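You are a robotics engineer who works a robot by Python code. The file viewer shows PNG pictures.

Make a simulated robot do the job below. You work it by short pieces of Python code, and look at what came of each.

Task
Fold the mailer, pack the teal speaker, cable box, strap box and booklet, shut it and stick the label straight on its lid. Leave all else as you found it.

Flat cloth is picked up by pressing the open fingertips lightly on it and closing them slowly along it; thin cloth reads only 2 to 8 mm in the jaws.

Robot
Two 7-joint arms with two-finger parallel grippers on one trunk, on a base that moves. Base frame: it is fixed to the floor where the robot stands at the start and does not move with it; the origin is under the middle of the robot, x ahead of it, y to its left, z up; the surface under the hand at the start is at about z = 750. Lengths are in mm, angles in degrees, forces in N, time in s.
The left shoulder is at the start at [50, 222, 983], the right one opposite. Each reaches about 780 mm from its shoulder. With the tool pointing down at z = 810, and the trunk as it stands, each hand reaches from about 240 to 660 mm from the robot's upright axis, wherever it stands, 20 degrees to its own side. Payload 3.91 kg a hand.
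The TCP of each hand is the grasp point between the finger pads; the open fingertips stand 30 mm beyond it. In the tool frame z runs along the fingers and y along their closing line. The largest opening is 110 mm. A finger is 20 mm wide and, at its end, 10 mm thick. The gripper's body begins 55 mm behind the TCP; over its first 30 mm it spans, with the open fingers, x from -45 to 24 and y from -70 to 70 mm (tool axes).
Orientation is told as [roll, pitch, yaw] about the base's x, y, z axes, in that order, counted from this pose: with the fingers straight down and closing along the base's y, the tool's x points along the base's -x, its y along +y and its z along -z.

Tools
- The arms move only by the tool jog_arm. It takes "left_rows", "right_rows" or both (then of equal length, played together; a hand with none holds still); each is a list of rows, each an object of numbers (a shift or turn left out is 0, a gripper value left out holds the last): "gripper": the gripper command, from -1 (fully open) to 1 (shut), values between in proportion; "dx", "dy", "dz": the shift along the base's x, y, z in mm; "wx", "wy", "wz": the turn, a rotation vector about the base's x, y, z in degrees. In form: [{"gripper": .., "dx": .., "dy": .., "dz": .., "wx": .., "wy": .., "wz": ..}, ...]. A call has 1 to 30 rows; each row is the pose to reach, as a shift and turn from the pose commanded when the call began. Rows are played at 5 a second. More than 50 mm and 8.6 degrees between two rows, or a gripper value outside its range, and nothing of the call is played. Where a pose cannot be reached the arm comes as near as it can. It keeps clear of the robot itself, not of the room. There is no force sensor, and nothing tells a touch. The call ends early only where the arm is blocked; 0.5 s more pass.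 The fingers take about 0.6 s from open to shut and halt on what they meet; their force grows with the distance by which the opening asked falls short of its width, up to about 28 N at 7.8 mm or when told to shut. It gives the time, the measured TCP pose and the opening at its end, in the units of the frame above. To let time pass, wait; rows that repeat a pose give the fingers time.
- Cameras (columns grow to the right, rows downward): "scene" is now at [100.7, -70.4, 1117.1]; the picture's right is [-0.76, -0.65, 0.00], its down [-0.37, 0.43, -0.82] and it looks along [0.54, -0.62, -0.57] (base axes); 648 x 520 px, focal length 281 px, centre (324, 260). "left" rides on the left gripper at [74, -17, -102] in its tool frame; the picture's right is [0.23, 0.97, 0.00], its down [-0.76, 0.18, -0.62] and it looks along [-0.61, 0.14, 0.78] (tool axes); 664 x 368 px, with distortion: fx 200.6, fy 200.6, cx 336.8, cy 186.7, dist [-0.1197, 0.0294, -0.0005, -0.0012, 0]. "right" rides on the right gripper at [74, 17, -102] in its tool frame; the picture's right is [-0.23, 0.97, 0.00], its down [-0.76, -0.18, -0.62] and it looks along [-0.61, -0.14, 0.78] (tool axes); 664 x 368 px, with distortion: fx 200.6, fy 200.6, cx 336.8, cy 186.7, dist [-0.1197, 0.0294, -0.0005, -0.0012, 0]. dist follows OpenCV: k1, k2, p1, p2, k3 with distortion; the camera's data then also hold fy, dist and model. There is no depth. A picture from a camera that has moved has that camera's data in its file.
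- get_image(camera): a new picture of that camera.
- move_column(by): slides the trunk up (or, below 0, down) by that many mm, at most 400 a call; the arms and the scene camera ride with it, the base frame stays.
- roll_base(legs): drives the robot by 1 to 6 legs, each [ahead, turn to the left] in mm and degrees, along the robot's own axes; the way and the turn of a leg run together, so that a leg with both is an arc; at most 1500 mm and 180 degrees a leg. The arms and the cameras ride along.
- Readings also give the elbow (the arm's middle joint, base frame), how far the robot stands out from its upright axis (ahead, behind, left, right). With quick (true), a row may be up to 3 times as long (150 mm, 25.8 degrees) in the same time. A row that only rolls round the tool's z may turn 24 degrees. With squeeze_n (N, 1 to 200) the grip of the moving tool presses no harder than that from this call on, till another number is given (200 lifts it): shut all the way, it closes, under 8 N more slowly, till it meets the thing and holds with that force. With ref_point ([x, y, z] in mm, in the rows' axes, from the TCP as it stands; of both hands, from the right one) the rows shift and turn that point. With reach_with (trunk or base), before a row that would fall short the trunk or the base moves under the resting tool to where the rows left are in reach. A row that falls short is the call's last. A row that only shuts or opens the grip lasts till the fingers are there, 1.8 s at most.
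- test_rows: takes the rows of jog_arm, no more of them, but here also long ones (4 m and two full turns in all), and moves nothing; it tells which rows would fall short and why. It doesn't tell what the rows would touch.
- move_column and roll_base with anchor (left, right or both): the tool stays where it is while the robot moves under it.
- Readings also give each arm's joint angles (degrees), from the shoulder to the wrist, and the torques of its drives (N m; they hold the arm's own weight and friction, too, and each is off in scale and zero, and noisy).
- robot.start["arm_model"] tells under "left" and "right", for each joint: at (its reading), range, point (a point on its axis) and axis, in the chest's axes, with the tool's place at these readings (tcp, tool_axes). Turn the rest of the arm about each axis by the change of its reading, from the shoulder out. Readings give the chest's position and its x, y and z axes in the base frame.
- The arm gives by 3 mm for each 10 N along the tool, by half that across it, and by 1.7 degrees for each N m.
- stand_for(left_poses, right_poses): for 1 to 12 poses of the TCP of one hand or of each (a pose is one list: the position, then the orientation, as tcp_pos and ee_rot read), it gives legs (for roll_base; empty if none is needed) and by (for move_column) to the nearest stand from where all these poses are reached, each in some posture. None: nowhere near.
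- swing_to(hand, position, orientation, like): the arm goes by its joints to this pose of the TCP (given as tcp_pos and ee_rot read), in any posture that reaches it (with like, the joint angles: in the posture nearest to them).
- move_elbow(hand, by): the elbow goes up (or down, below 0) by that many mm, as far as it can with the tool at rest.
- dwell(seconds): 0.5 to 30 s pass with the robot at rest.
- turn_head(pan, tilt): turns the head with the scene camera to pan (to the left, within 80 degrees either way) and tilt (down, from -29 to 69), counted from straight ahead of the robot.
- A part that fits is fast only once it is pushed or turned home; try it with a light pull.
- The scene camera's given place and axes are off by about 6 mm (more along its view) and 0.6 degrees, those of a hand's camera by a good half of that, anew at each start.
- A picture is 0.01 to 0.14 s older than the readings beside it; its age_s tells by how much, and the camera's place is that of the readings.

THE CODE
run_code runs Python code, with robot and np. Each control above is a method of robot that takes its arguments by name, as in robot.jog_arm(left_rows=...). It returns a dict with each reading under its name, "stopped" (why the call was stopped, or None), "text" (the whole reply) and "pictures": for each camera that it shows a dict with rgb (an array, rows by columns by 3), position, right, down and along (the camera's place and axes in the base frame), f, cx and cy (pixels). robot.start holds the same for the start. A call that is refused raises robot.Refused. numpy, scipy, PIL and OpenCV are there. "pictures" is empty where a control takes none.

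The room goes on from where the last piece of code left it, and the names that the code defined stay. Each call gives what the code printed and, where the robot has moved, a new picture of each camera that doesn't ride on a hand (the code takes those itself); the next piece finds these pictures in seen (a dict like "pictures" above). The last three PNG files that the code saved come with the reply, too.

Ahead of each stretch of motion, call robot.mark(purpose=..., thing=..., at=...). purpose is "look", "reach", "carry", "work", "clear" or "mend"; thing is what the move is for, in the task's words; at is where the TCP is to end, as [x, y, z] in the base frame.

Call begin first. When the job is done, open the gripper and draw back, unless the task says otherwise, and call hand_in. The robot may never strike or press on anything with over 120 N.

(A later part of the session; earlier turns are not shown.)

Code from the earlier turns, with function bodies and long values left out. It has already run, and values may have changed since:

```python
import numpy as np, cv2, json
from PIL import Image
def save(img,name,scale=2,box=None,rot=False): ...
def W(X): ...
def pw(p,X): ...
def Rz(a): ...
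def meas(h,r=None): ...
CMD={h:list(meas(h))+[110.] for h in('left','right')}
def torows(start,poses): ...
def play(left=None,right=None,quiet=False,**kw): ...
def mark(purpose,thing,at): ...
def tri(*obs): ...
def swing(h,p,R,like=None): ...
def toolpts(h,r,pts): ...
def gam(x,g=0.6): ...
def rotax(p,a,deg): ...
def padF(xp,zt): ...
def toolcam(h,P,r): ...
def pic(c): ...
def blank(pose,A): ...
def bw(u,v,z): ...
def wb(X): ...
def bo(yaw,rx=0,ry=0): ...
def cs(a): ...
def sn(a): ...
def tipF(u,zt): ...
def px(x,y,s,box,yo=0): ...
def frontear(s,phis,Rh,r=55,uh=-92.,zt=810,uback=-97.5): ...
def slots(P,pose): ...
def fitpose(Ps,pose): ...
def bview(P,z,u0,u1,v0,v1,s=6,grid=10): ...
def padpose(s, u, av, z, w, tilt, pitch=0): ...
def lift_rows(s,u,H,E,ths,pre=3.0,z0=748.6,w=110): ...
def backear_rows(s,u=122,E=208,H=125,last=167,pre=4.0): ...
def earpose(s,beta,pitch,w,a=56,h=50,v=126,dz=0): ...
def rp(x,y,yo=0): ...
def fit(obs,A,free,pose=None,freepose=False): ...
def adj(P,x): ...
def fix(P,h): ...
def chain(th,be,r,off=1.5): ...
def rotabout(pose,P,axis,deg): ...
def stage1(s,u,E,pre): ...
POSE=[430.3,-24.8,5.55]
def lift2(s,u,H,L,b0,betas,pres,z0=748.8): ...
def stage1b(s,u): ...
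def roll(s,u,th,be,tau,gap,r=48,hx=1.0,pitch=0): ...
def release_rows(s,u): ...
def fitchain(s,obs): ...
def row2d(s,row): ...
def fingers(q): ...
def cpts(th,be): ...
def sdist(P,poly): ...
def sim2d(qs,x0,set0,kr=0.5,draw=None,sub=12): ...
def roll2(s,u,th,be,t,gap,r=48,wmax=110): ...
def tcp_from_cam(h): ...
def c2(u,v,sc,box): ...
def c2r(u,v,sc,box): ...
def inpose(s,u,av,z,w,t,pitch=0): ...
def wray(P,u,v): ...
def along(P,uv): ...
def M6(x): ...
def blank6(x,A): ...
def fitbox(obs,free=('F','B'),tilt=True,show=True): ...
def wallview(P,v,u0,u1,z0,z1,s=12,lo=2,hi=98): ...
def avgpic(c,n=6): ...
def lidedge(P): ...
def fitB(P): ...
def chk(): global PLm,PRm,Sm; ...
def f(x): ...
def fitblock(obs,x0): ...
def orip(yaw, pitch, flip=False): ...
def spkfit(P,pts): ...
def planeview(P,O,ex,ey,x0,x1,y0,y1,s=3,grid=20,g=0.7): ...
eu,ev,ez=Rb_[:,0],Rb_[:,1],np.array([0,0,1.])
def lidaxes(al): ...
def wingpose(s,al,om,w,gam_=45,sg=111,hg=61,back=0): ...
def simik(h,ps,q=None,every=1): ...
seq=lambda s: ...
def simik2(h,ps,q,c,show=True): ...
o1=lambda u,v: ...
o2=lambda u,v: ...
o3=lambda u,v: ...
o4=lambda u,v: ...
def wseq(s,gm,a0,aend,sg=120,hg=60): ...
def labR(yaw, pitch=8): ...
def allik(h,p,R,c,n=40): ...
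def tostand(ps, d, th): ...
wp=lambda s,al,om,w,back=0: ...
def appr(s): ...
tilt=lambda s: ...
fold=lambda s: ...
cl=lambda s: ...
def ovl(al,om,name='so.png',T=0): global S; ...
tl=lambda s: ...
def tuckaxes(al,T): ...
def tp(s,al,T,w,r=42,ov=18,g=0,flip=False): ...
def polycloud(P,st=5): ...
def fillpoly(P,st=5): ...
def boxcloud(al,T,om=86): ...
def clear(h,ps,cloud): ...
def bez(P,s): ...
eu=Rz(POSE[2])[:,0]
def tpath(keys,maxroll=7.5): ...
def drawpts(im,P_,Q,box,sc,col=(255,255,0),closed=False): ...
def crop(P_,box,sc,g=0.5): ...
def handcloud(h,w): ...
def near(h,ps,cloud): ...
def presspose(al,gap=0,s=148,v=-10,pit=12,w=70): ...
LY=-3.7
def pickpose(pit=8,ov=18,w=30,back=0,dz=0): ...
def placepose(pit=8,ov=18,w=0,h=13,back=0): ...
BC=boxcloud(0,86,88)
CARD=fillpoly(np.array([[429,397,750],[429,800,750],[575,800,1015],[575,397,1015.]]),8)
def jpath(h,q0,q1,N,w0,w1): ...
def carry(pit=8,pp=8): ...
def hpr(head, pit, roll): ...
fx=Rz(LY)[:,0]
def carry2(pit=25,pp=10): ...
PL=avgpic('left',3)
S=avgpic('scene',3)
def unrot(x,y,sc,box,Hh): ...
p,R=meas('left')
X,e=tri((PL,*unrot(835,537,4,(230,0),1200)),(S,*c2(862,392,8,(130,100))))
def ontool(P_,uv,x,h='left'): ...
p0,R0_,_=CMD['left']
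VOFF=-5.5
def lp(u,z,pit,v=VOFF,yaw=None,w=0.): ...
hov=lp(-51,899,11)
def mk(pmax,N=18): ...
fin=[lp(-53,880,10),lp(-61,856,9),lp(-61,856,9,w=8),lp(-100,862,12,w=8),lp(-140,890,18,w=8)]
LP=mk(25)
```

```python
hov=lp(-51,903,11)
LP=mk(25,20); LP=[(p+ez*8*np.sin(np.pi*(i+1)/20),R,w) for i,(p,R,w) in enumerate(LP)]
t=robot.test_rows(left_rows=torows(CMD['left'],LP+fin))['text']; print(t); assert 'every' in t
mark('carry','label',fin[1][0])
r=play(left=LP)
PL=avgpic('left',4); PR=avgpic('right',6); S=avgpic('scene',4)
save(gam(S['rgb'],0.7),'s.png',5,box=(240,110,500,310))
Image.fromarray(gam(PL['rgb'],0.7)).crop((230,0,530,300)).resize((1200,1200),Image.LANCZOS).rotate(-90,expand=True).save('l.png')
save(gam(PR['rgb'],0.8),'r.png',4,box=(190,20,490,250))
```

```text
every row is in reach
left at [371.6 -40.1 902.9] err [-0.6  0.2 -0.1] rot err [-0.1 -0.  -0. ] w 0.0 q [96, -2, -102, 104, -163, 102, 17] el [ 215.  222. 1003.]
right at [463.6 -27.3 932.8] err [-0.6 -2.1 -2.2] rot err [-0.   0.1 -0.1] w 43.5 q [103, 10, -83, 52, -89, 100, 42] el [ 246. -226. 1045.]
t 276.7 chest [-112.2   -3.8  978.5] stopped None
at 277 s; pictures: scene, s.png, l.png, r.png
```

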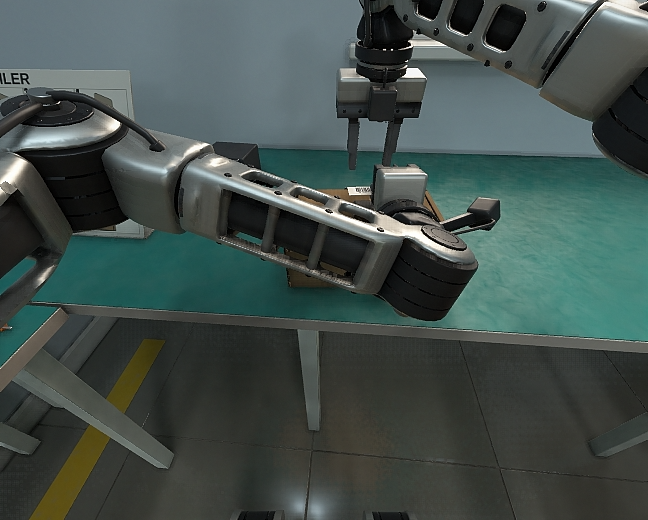

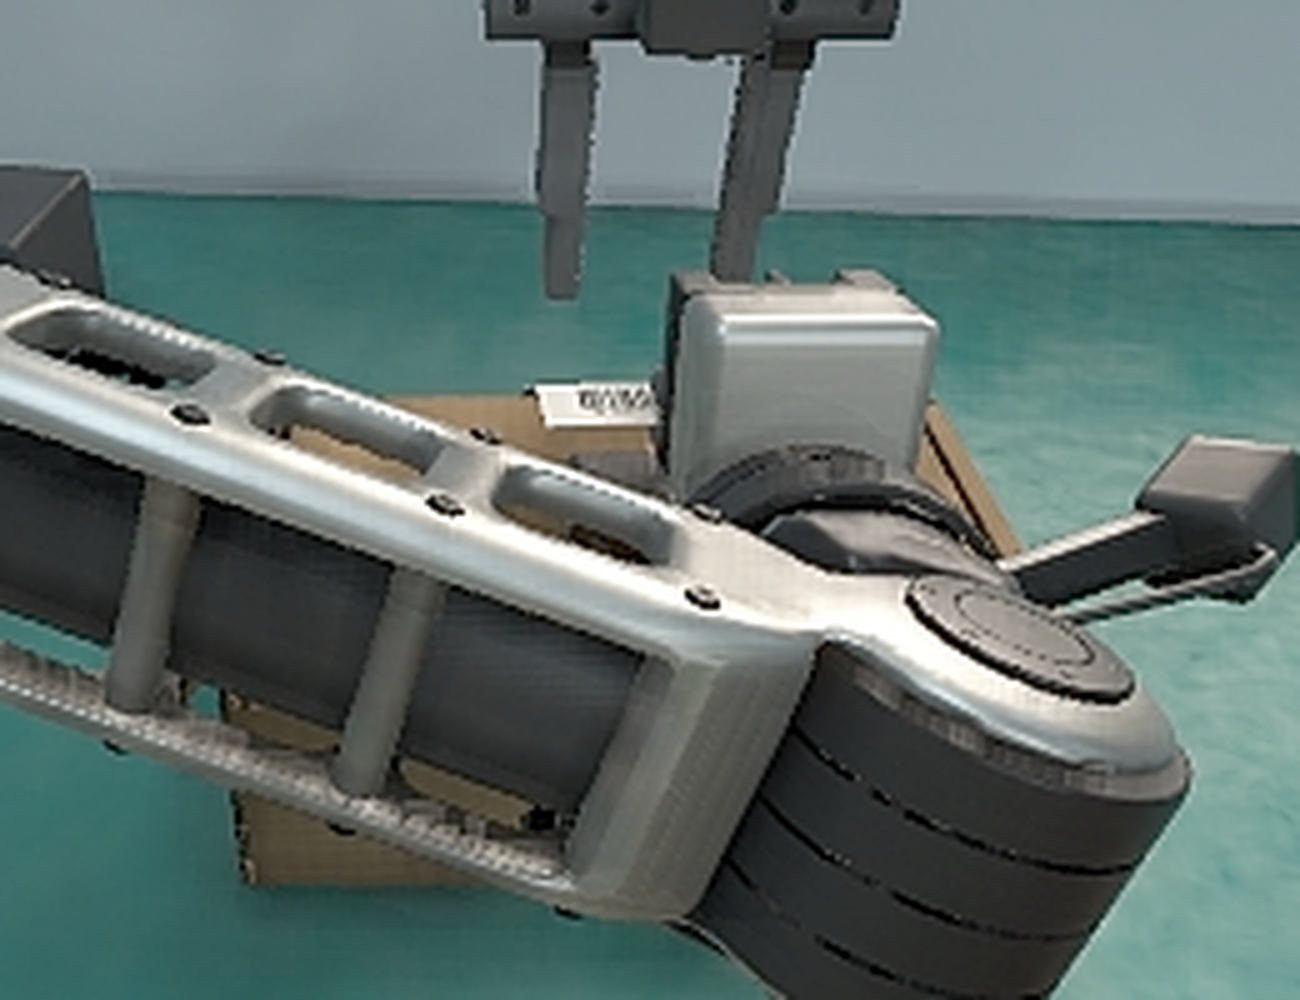

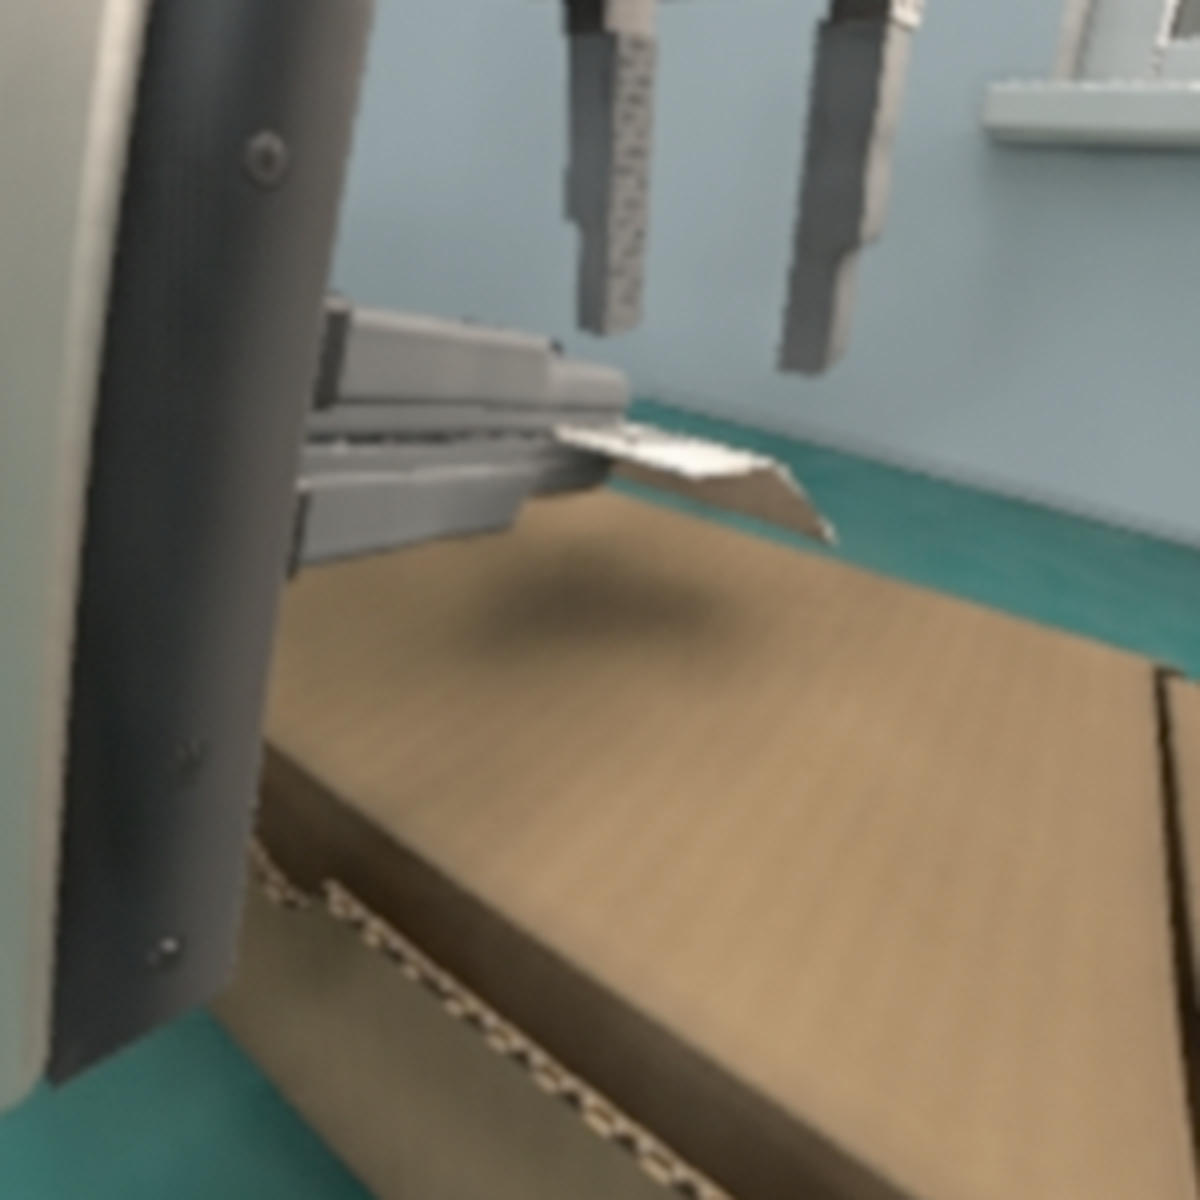

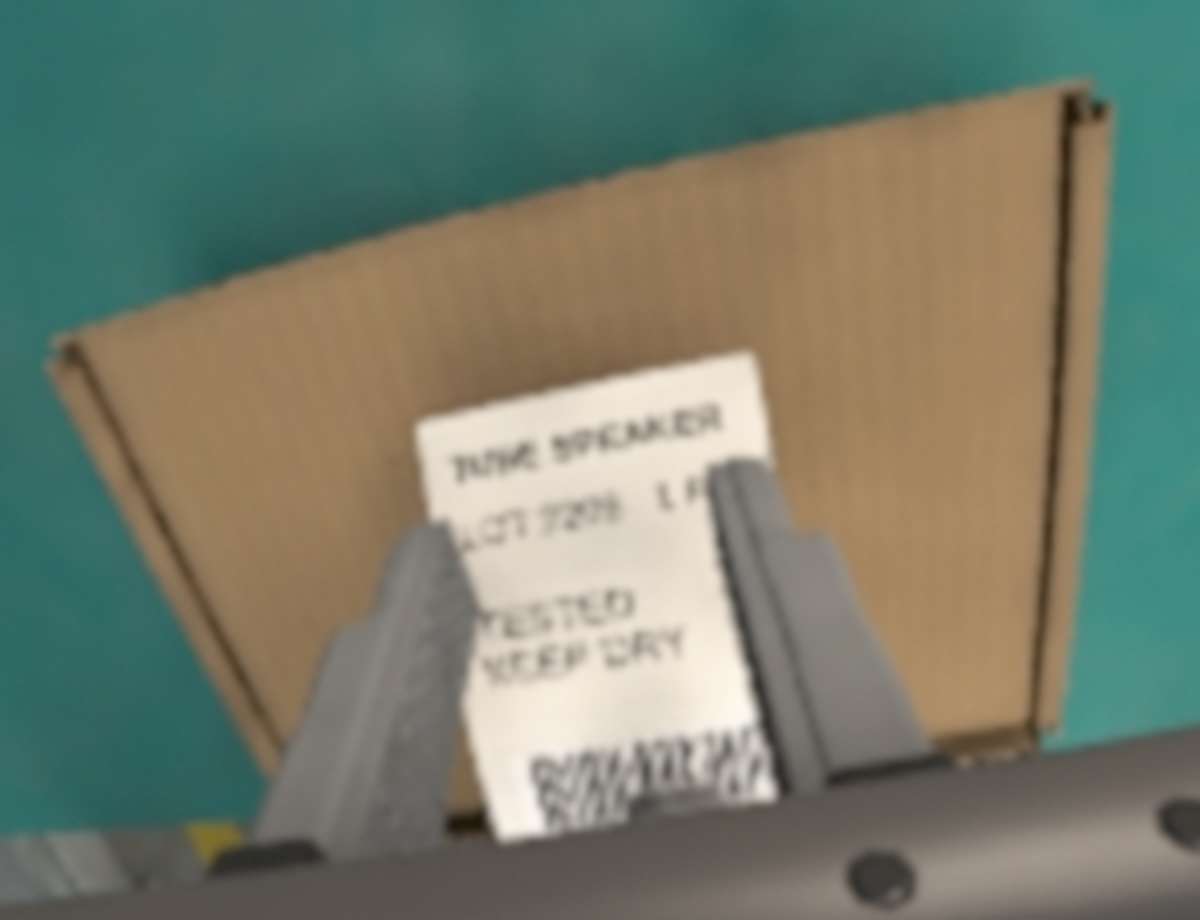

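```python
ev=Rz(POSE[2])[:,1]
print(wb(W(PR['position'])).round(1))
im=planeview(PR,bw(0,0,837.5),-ev,eu,-140,140,-110,110,s=5,grid=20,g=0.9); Image.fromarray(im).save('p.png')
from scipy.ndimage import map_coordinates
def edgefit(P_,z,along,a0,a1,b0,b1,ch,sign,n=25):
    # edge across b for positions a; along='v': a=v,b=u
    img=P_['rgb'].astype(float); F=ch(img); out=[]
    for a in np.linspace(a0,a1,n):
        bs=np.arange(b0,b1,0.25); X=[bw(b,a,z) if along=='v' else bw(a,b,z) for b in bs]
        uv=pw(P_,np.array(X)); f=map_coordinates(F,[uv[:,1],uv[:,0]],order=3); d=sign*np.gradient(f); k=np.argmax(d)
        sl=slice(max(0,k-8),k+9); wgt=np.maximum(d[sl]-0.4*d[k],0); out.append((a,(bs[sl]*wgt).sum()/wgt.sum()))
    out=np.array(out); c=np.polyfit(out[:,0],out[:,1],1); return round(float(np.degrees(np.arctan(c[0]))),2),round(float(np.polyval(c,(a0+a1)/2)),1),round(float(np.std(out[:,1]-np.polyval(c,out[:,0]))),2)
red=lambda im:im[...,0]; blue=lambda im:im[...,2]
print('lid rear',edgefit(PR,837.5,'v',-105,105,85,110,red,-1), edgefit(PR,837.5,'v',-45,45,85,110,red,-1))
print('label far',edgefit(PR,856,'v',-30,30,45,80,blue,-1))
```

```text
[ 102.4  -17.8 1035.5]
lid rear (0.56, 102.1, 0.15) (0.57, 102.1, 0.13)
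label far (0.94, 63.1, 0.11)
at 277 s; pictures: p.png
```

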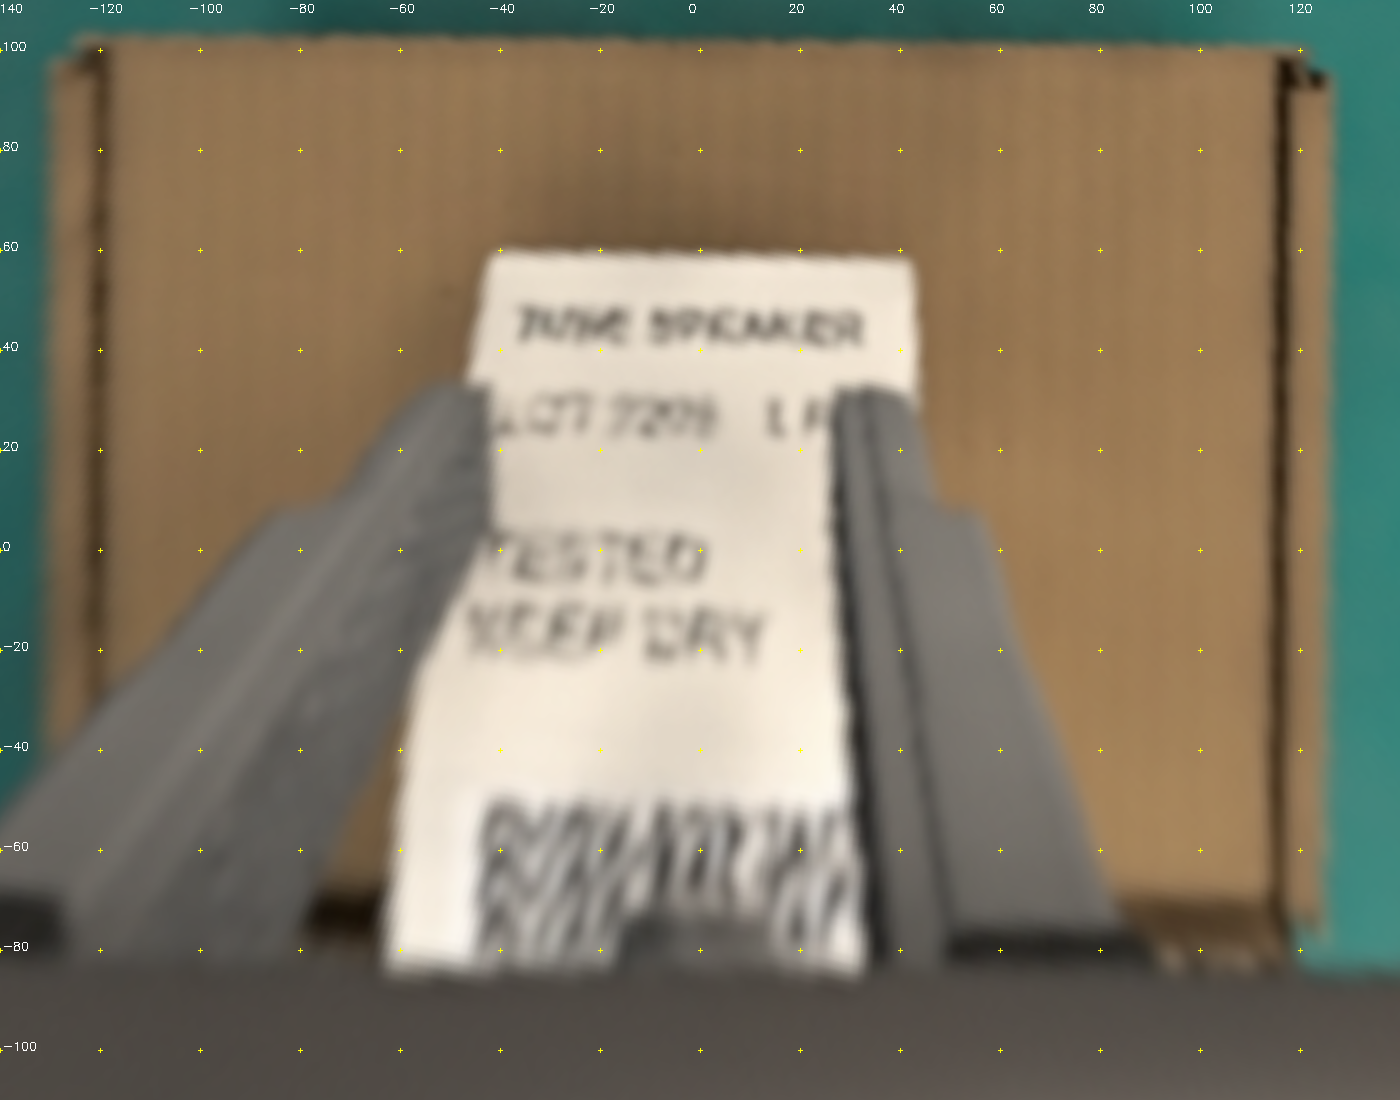

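```python
YW=POSE[2]+0.4; VO=VOFF+3.6
LP=[lp(u,z,pit,v,YW) for u,z,pit,v in((-46,897,11,VO-1),(-42.5,890,11,VO),(-41.5,884,11,VO),(-45.5,877,10.7,VO),(-49.5,870,10.3,VO),(-52,863,10,VO),(-53.5,857,9.5,VO))]
Rq=bo(180,0,-3)
def rp(u,ztip,w=38,v=2.): return (bw(u,v,ztip)-30*Rq[:,2],Rq,float(w))
RP=[rp(46,z,w) for z,w in((904,43),(900,42),(894,41),(885,40),(875,39),(865,38),(856,38))]
after=[lp(-53.5,859,9.5,VO,YW,7),lp(-80,862,11,VO,YW,7),lp(-120,875,16,VO+5,YW,7)]
t1=robot.test_rows(left_rows=torows(CMD['left'],LP+after))['text']; t2=robot.test_rows(right_rows=torows(CMD['right'],RP+[rp(50,834)]))['text']; print(t1,t2)
print(clear('left',LP,BC))
assert 'every' in t1 and 'every' in t2
mark('carry','label',LP[-1][0])
r=play(left=LP,right=RP)
PL=avgpic('left',4); PR=avgpic('right',6)
Image.fromarray(gam(PL['rgb'],0.7)).crop((230,0,530,300)).resize((1200,1200),Image.LANCZOS).rotate(-90,expand=True).save('l.png')
im=planeview(PR,bw(0,0,837.5),-ev,eu,-140,140,-110,110,s=5,grid=20,g=0.9); Image.fromarray(im).save('p.png')
```

```text
every row is in reach every row is in reach
[21, 17, 14, 17, 19, 16, 11]
left at [370.5 -37.2 856.3] err [ 1.1 -0.3 -0.7] rot err [-0.2  0.2 -0.1] w 0.0 q [100, -6, -116, 102, -159, 100, 31] el [ 213.  195. 1021.]
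right at [466.1 -24.1 885.5] err [-0.3 -1.1 -0.5] rot err [ 0.1  0.1 -0.2] w 37.7 q [98, 9, -85, 51, -90, 98, 42] el [ 251. -223. 1025.]
t 279.2 chest [-113.1   -4.2  982.3] stopped None
at 279 s; pictures: scene, l.png, p.png
```

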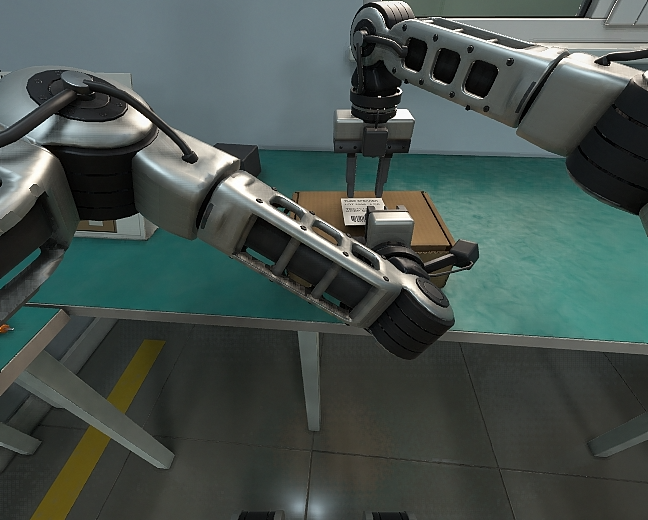

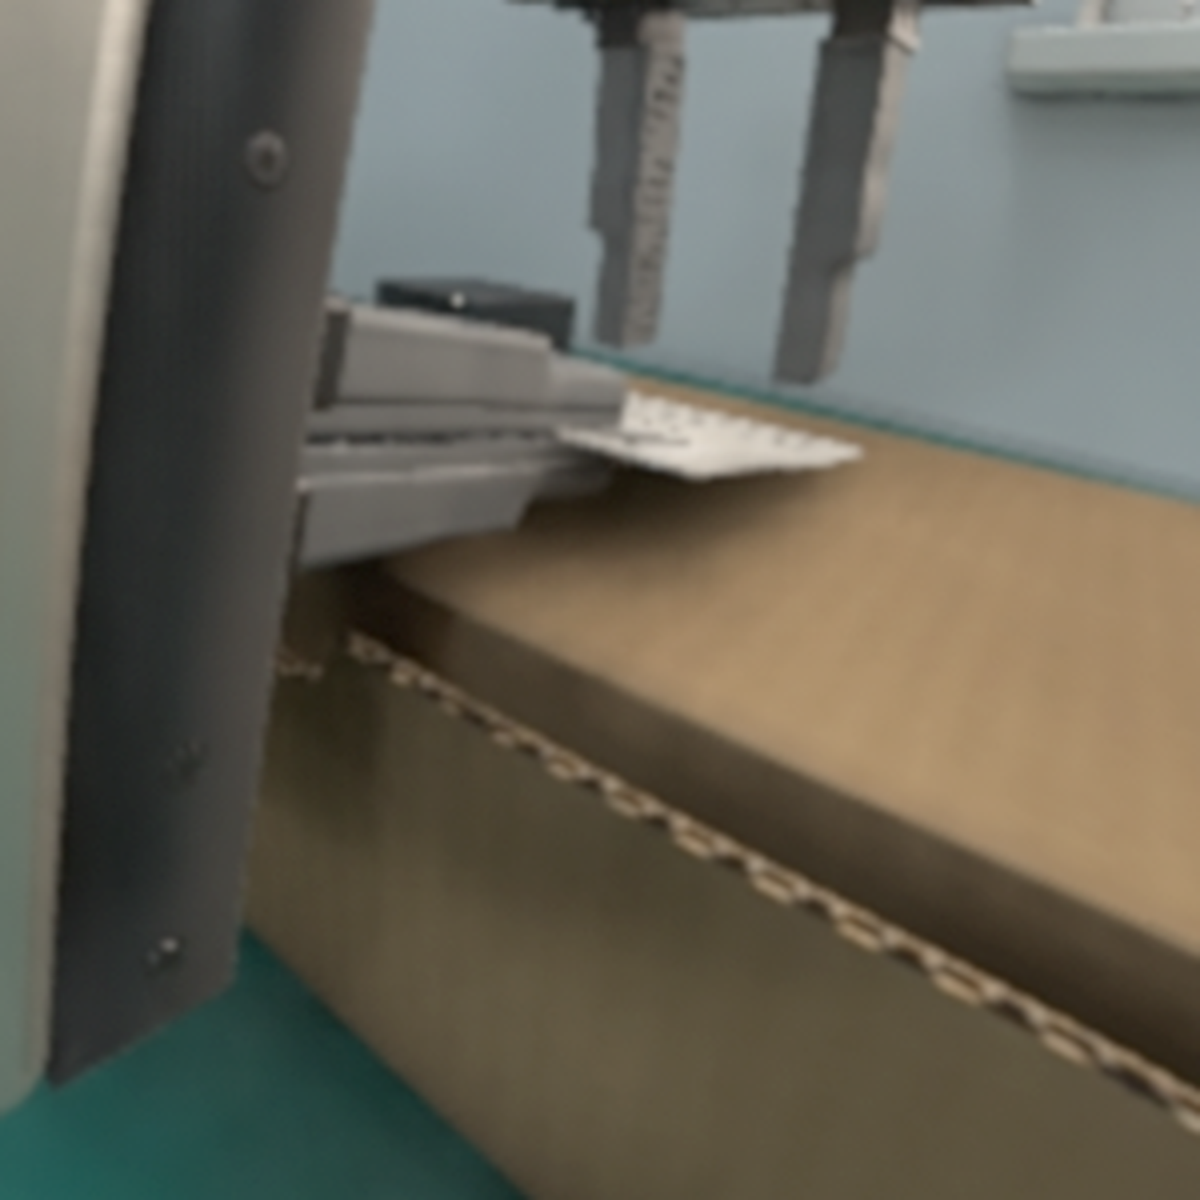

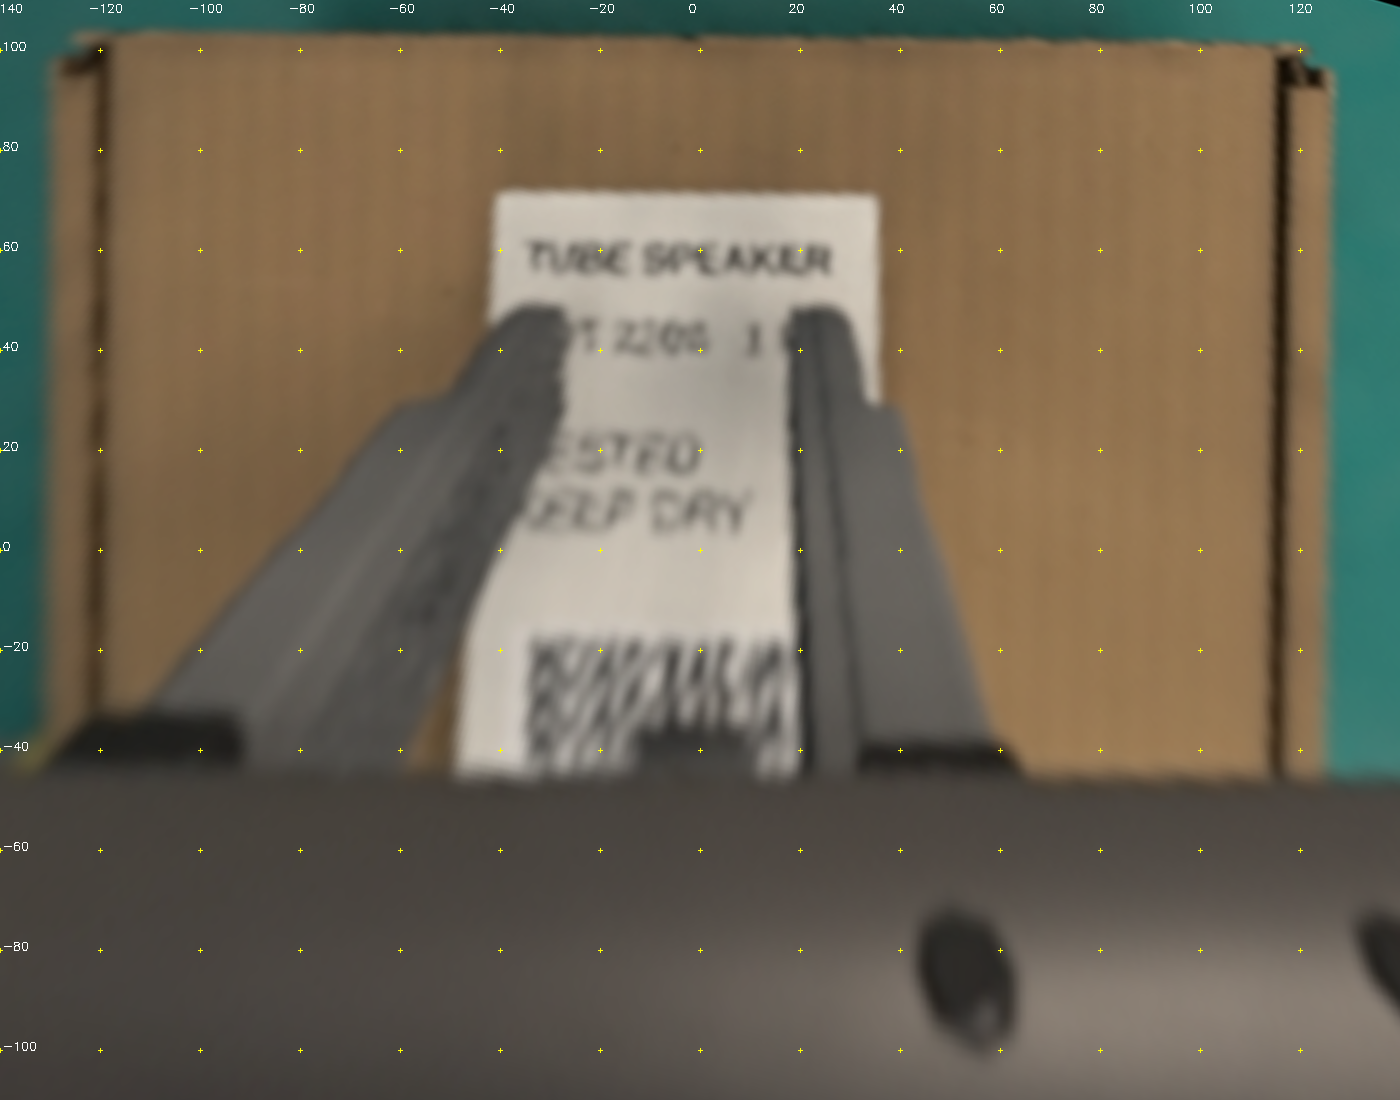

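```python
print('lid rear',edgefit(PR,837.5,'v',-60,60,85,110,red,-1),'label far',edgefit(PR,837.5,'v',-30,35,62,85,blue,-1))
RP=[rp(50,847),rp(52,840),rp(52,836),rp(52,833.5),rp(52,833.5)]
mark('work','label',RP[-1][0])
r=play(right=RP)
LP=[lp(-53.5,858.5,9.5,VO,YW,7),lp(-53.5,859,9.5,VO,YW,8),lp(-62,859,9.5,VO,YW,8),lp(-74,859,10,VO,YW,8),lp(-90,862,11,VO+2,YW,8),lp(-112,872,14,VO+10,YW,10)]
t1=robot.test_rows(left_rows=torows(CMD['left'],LP))['text']; print(t1); assert 'every' in t1
mark('clear','label',LP[-1][0])
r=play(left=LP)
PL=avgpic('left',4); PR=avgpic('right',6)
Image.fromarray(gam(PL['rgb'],0.7)).crop((260,0,460,250)).resize((1000,1250),Image.LANCZOS).rotate(-90,expand=True).save('l.png')
im=planeview(PR,bw(0,0,837.5),-ev,eu,-140,140,-110,110,s=4,grid=20,g=0.9); Image.fromarray(im).save('p.png')
```

```text
lid rear (0.48, 102.7, 0.13) label far (0.55, 71.5, 0.08)
left at [371.1 -37.1 856.1] err [ 1.7 -0.2 -0.9] rot err [-0.1  0.2 -0.1] w 0.0 q [99, -6, -116, 102, -159, 100, 31] el [ 213.  195. 1021.]
right at [470.6 -22.2 865.5] err [-1.8  0.1  2. ] rot err [-0.   0.1 -0.1] w 37.7 q [96, 8, -86, 50, -91, 96, 41] el [ 253. -219. 1014.]
t 280.4 chest [-113.2   -4.2  982.3] stopped None
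every row is in reach
left at [311.3 -32.6 873.6] err [1.1 0.5 1.6] rot err [-0.1 -0.3 -0.2] w 8.5 q [113, -10, -117, 114, -142, 102, 43] el [ 193.  176. 1085.]
right at [470.6 -22.2 865.5] err [-1.8  0.1  2. ] rot err [-0.   0.1 -0.1] w 37.7 q [96, 8, -86, 50, -91, 96, 41] el [ 251. -216. 1013.]
t 282.3 chest [-113.7   -3.3  981.4] stopped None
at 282 s; pictures: scene, l.png, p.png
```

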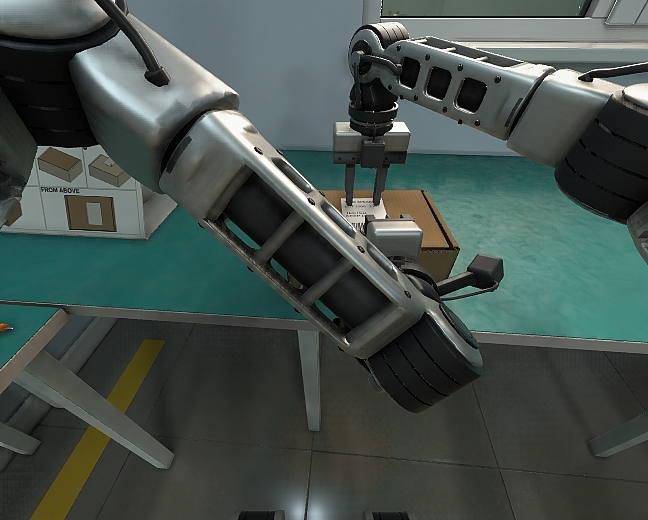

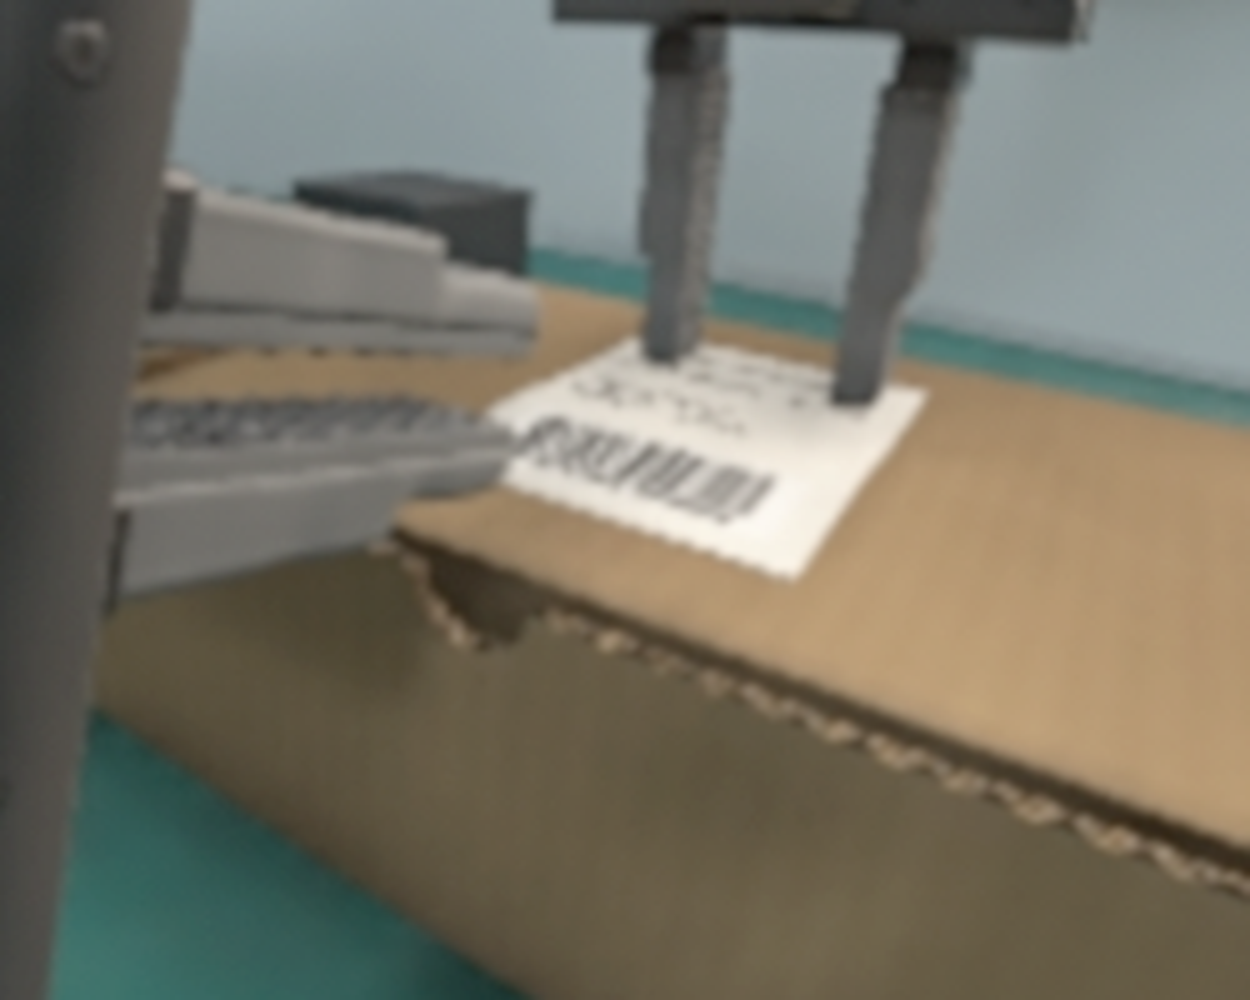

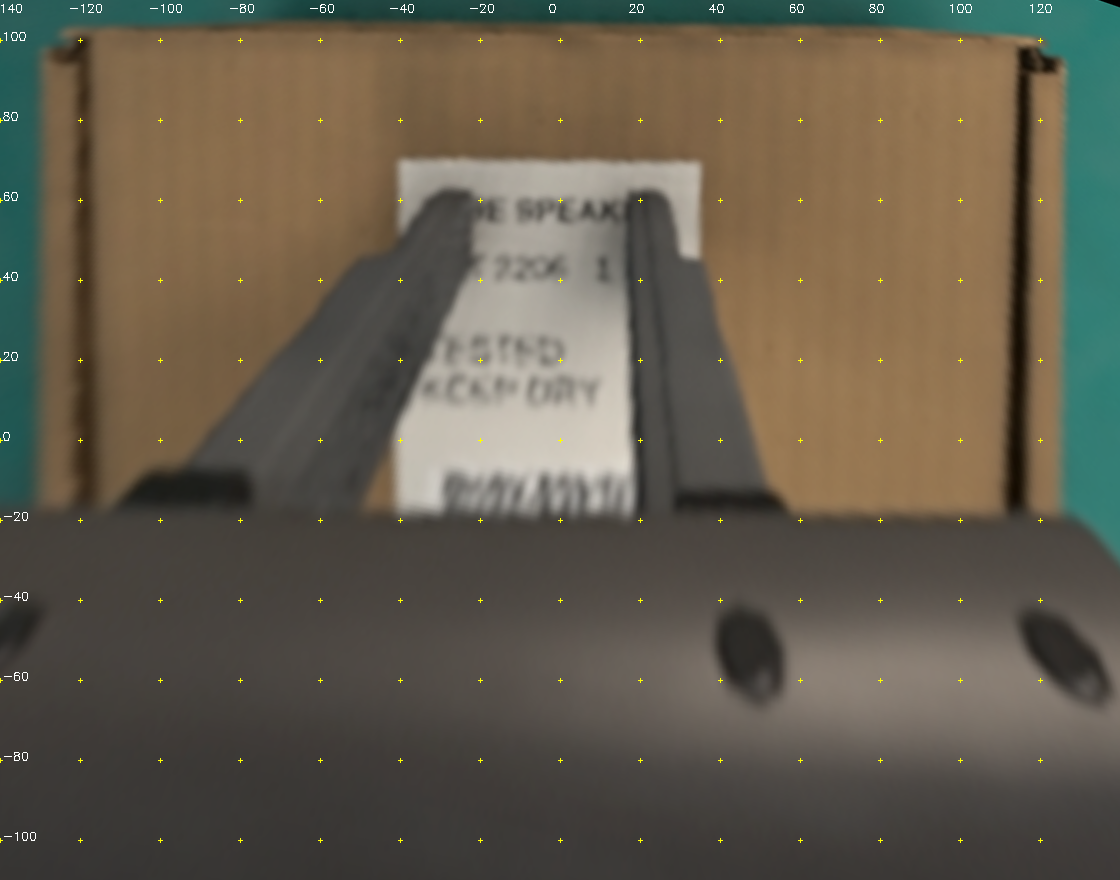

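```python
RP=[]
u0=52
for u,zt in((23,831.5),(-5,830.5),(-33,829.5)):
    RP+=[rp(u0-1,843),rp(u+2,844),rp(u,837),rp(u,zt),rp(u,zt)]; u0=u
p0,R0_,w0=CMD['left']; pend=np.array([275,200,955.]); N=11
LP=[(bez([p0,p0+[-25,30,45],pend+[-10,-80,0],pend],s),hpr(YW+(0-YW)*s,14+26*s,90),10+50*s) for s in np.linspace(0,1,N+1)[1:]]
t1=robot.test_rows(left_rows=torows(CMD['left'],LP))['text']; t2=robot.test_rows(right_rows=torows(CMD['right'],RP))['text']; print(t1,t2)
print(clear('left',LP,BC),clear('left',LP,CARD),[round(float((p+handcloud('left',w)@R.T)[:,2].min())) for p,R,w in LP])
assert 'every' in t1 and 'every' in t2
mark('work','label',RP[-1][0])
r=play(left=LP,right=RP)
print(wb(toolpts('right',r,[(0,0,30)])[0]).round(1))
S=avgpic('scene',4); save(gam(S['rgb'],0.7),'s.png',7,box=(275,165,480,300))
```

```text
every row is in reach every row is in reach
[24, 33, 42, 51, 59, 66, 72, 84, 100, 117, 134] [432, 423, 411, 397, 381, 364, 345, 327, 308, 290, 272] [832, 847, 861, 874, 887, 895, 900, 904, 906, 906, 906]
left at [274.9 197.4 955.1] err [-0.1 -2.6  0.1] rot err [-0.2 -0.3  0.1] w 59.4 q [132, 56, -109, 141, -113, 74, -5] el [  37.  471. 1097.]
right at [387.  -31.9 863.1] err [-0.8 -0.8  3.6] rot err [-0.  -0.  -0.2] w 37.4 q [95, 21, -84, 82, -89, 97, 60] el [ 243. -285. 1012.]
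t 285.3 chest [-113.9   -3.2  981.5] stopped None
[-33.9   1.3 833.1]
at 285 s; pictures: scene, s.png
```

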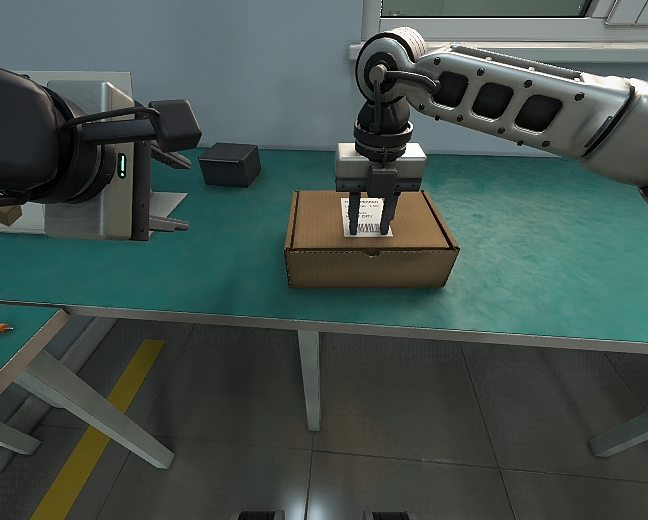

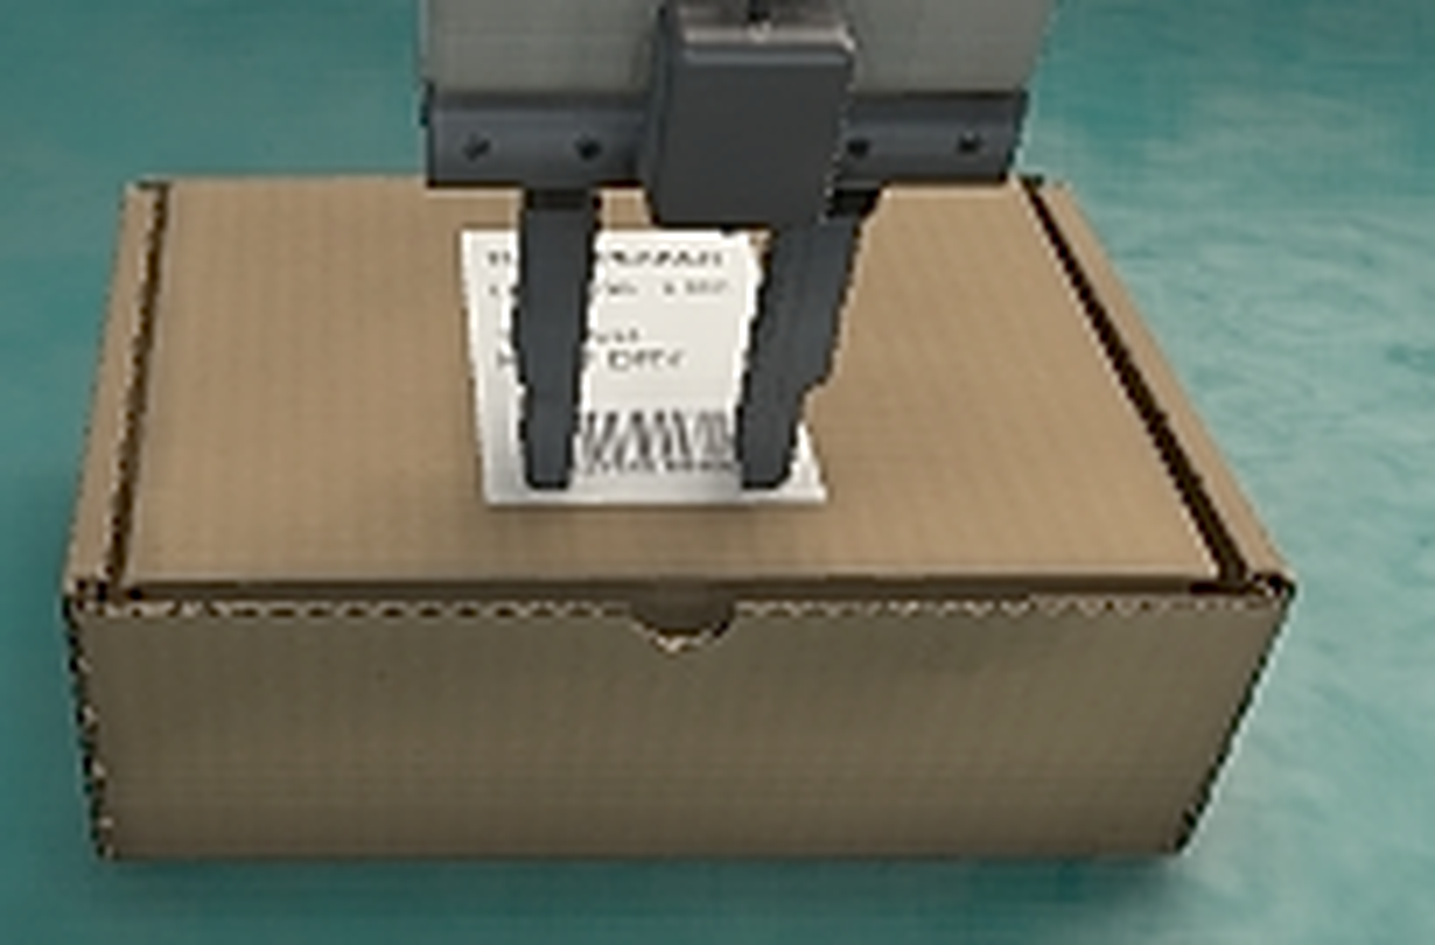

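```python
RP=[rp(-33,825.5),rp(-33,825.5)]
u0=-33
for u,zt in((13,826.5),(53,827.5)):
    RP+=[rp(u0+1,841),rp(u-2,843),rp(u,835),rp(u,zt),rp(u,zt)]; u0=u
t2=robot.test_rows(right_rows=torows(CMD['right'],RP))['text']; print(t2); assert 'every' in t2
mark('work','label',RP[-1][0])
r=play(right=RP)
print(wb(toolpts('right',r,[(0,0,30)])[0]).round(1))
p0,R0_,w0=CMD['right']; pend=bw(-40,-215,965); N=9
RP=[(p0+ez*14,R0_,38.),(p0+ez*34,R0_,42.)]+[(bez([p0+ez*34,p0+ez*95,pend],s),bo(180,0,-3-15*s),42+48*s) for s in np.linspace(0,1,N+1)[1:]]
t2=robot.test_rows(right_rows=torows(CMD['right'],RP))['text']; print(t2); assert 'every' in t2
mark('clear','mailer',pend)
r=play(right=RP)
S=avgpic('scene',6); PR=avgpic('right',6); PL=avgpic('left',4)
save(gam(S['rgb'],0.8),'s.png',7,box=(275,165,480,300))
im=planeview(S,bw(0,0,835),-ev,eu,-150,150,-110,120,s=4,grid=20,g=0.9); Image.fromarray(im).save('p.png')
save(gam(PR['rgb'],0.8),'r.png',3,box=(0,0,420,260))
```

```text
every row is in reach
left at [273.6 198.1 954.6] err [-1.4 -1.9 -0.4] rot err [-0.2 -0.4 -0.1] w 59.4 q [132, 56, -109, 141, -113, 74, -5] el [  37.  471. 1097.]
right at [472.8 -21.2 865.6] err [-0.5  1.   8.1] rot err [-0.   0.  -0.1] w 37.4 q [96, 8, -85, 49, -91, 96, 40] el [ 252. -215. 1014.]
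t 287.8 chest [-114.3   -3.2  981.6] stopped None
[ 52.6   3.  835.6]
every row is in reach
left at [274.6 198.7 954. ] err [-0.4 -1.3 -1. ] rot err [-0.2 -0.1  0.1] w 59.4 q [132, 56, -109, 141, -113, 74, -5] el [  37.  471. 1097.]
right at [ 404.3 -247.6  965. ] err [-0.6 -0.1  0. ] rot err [-0.   0.2 -0. ] w 89.3 q [104, 55, -78, 95, -91, 99, 39] el [ 152. -438. 1029.]
t 290.5 chest [-113.3   -3.   981.2] stopped None
at 290 s; pictures: scene, s.png, p.png, r.png
```

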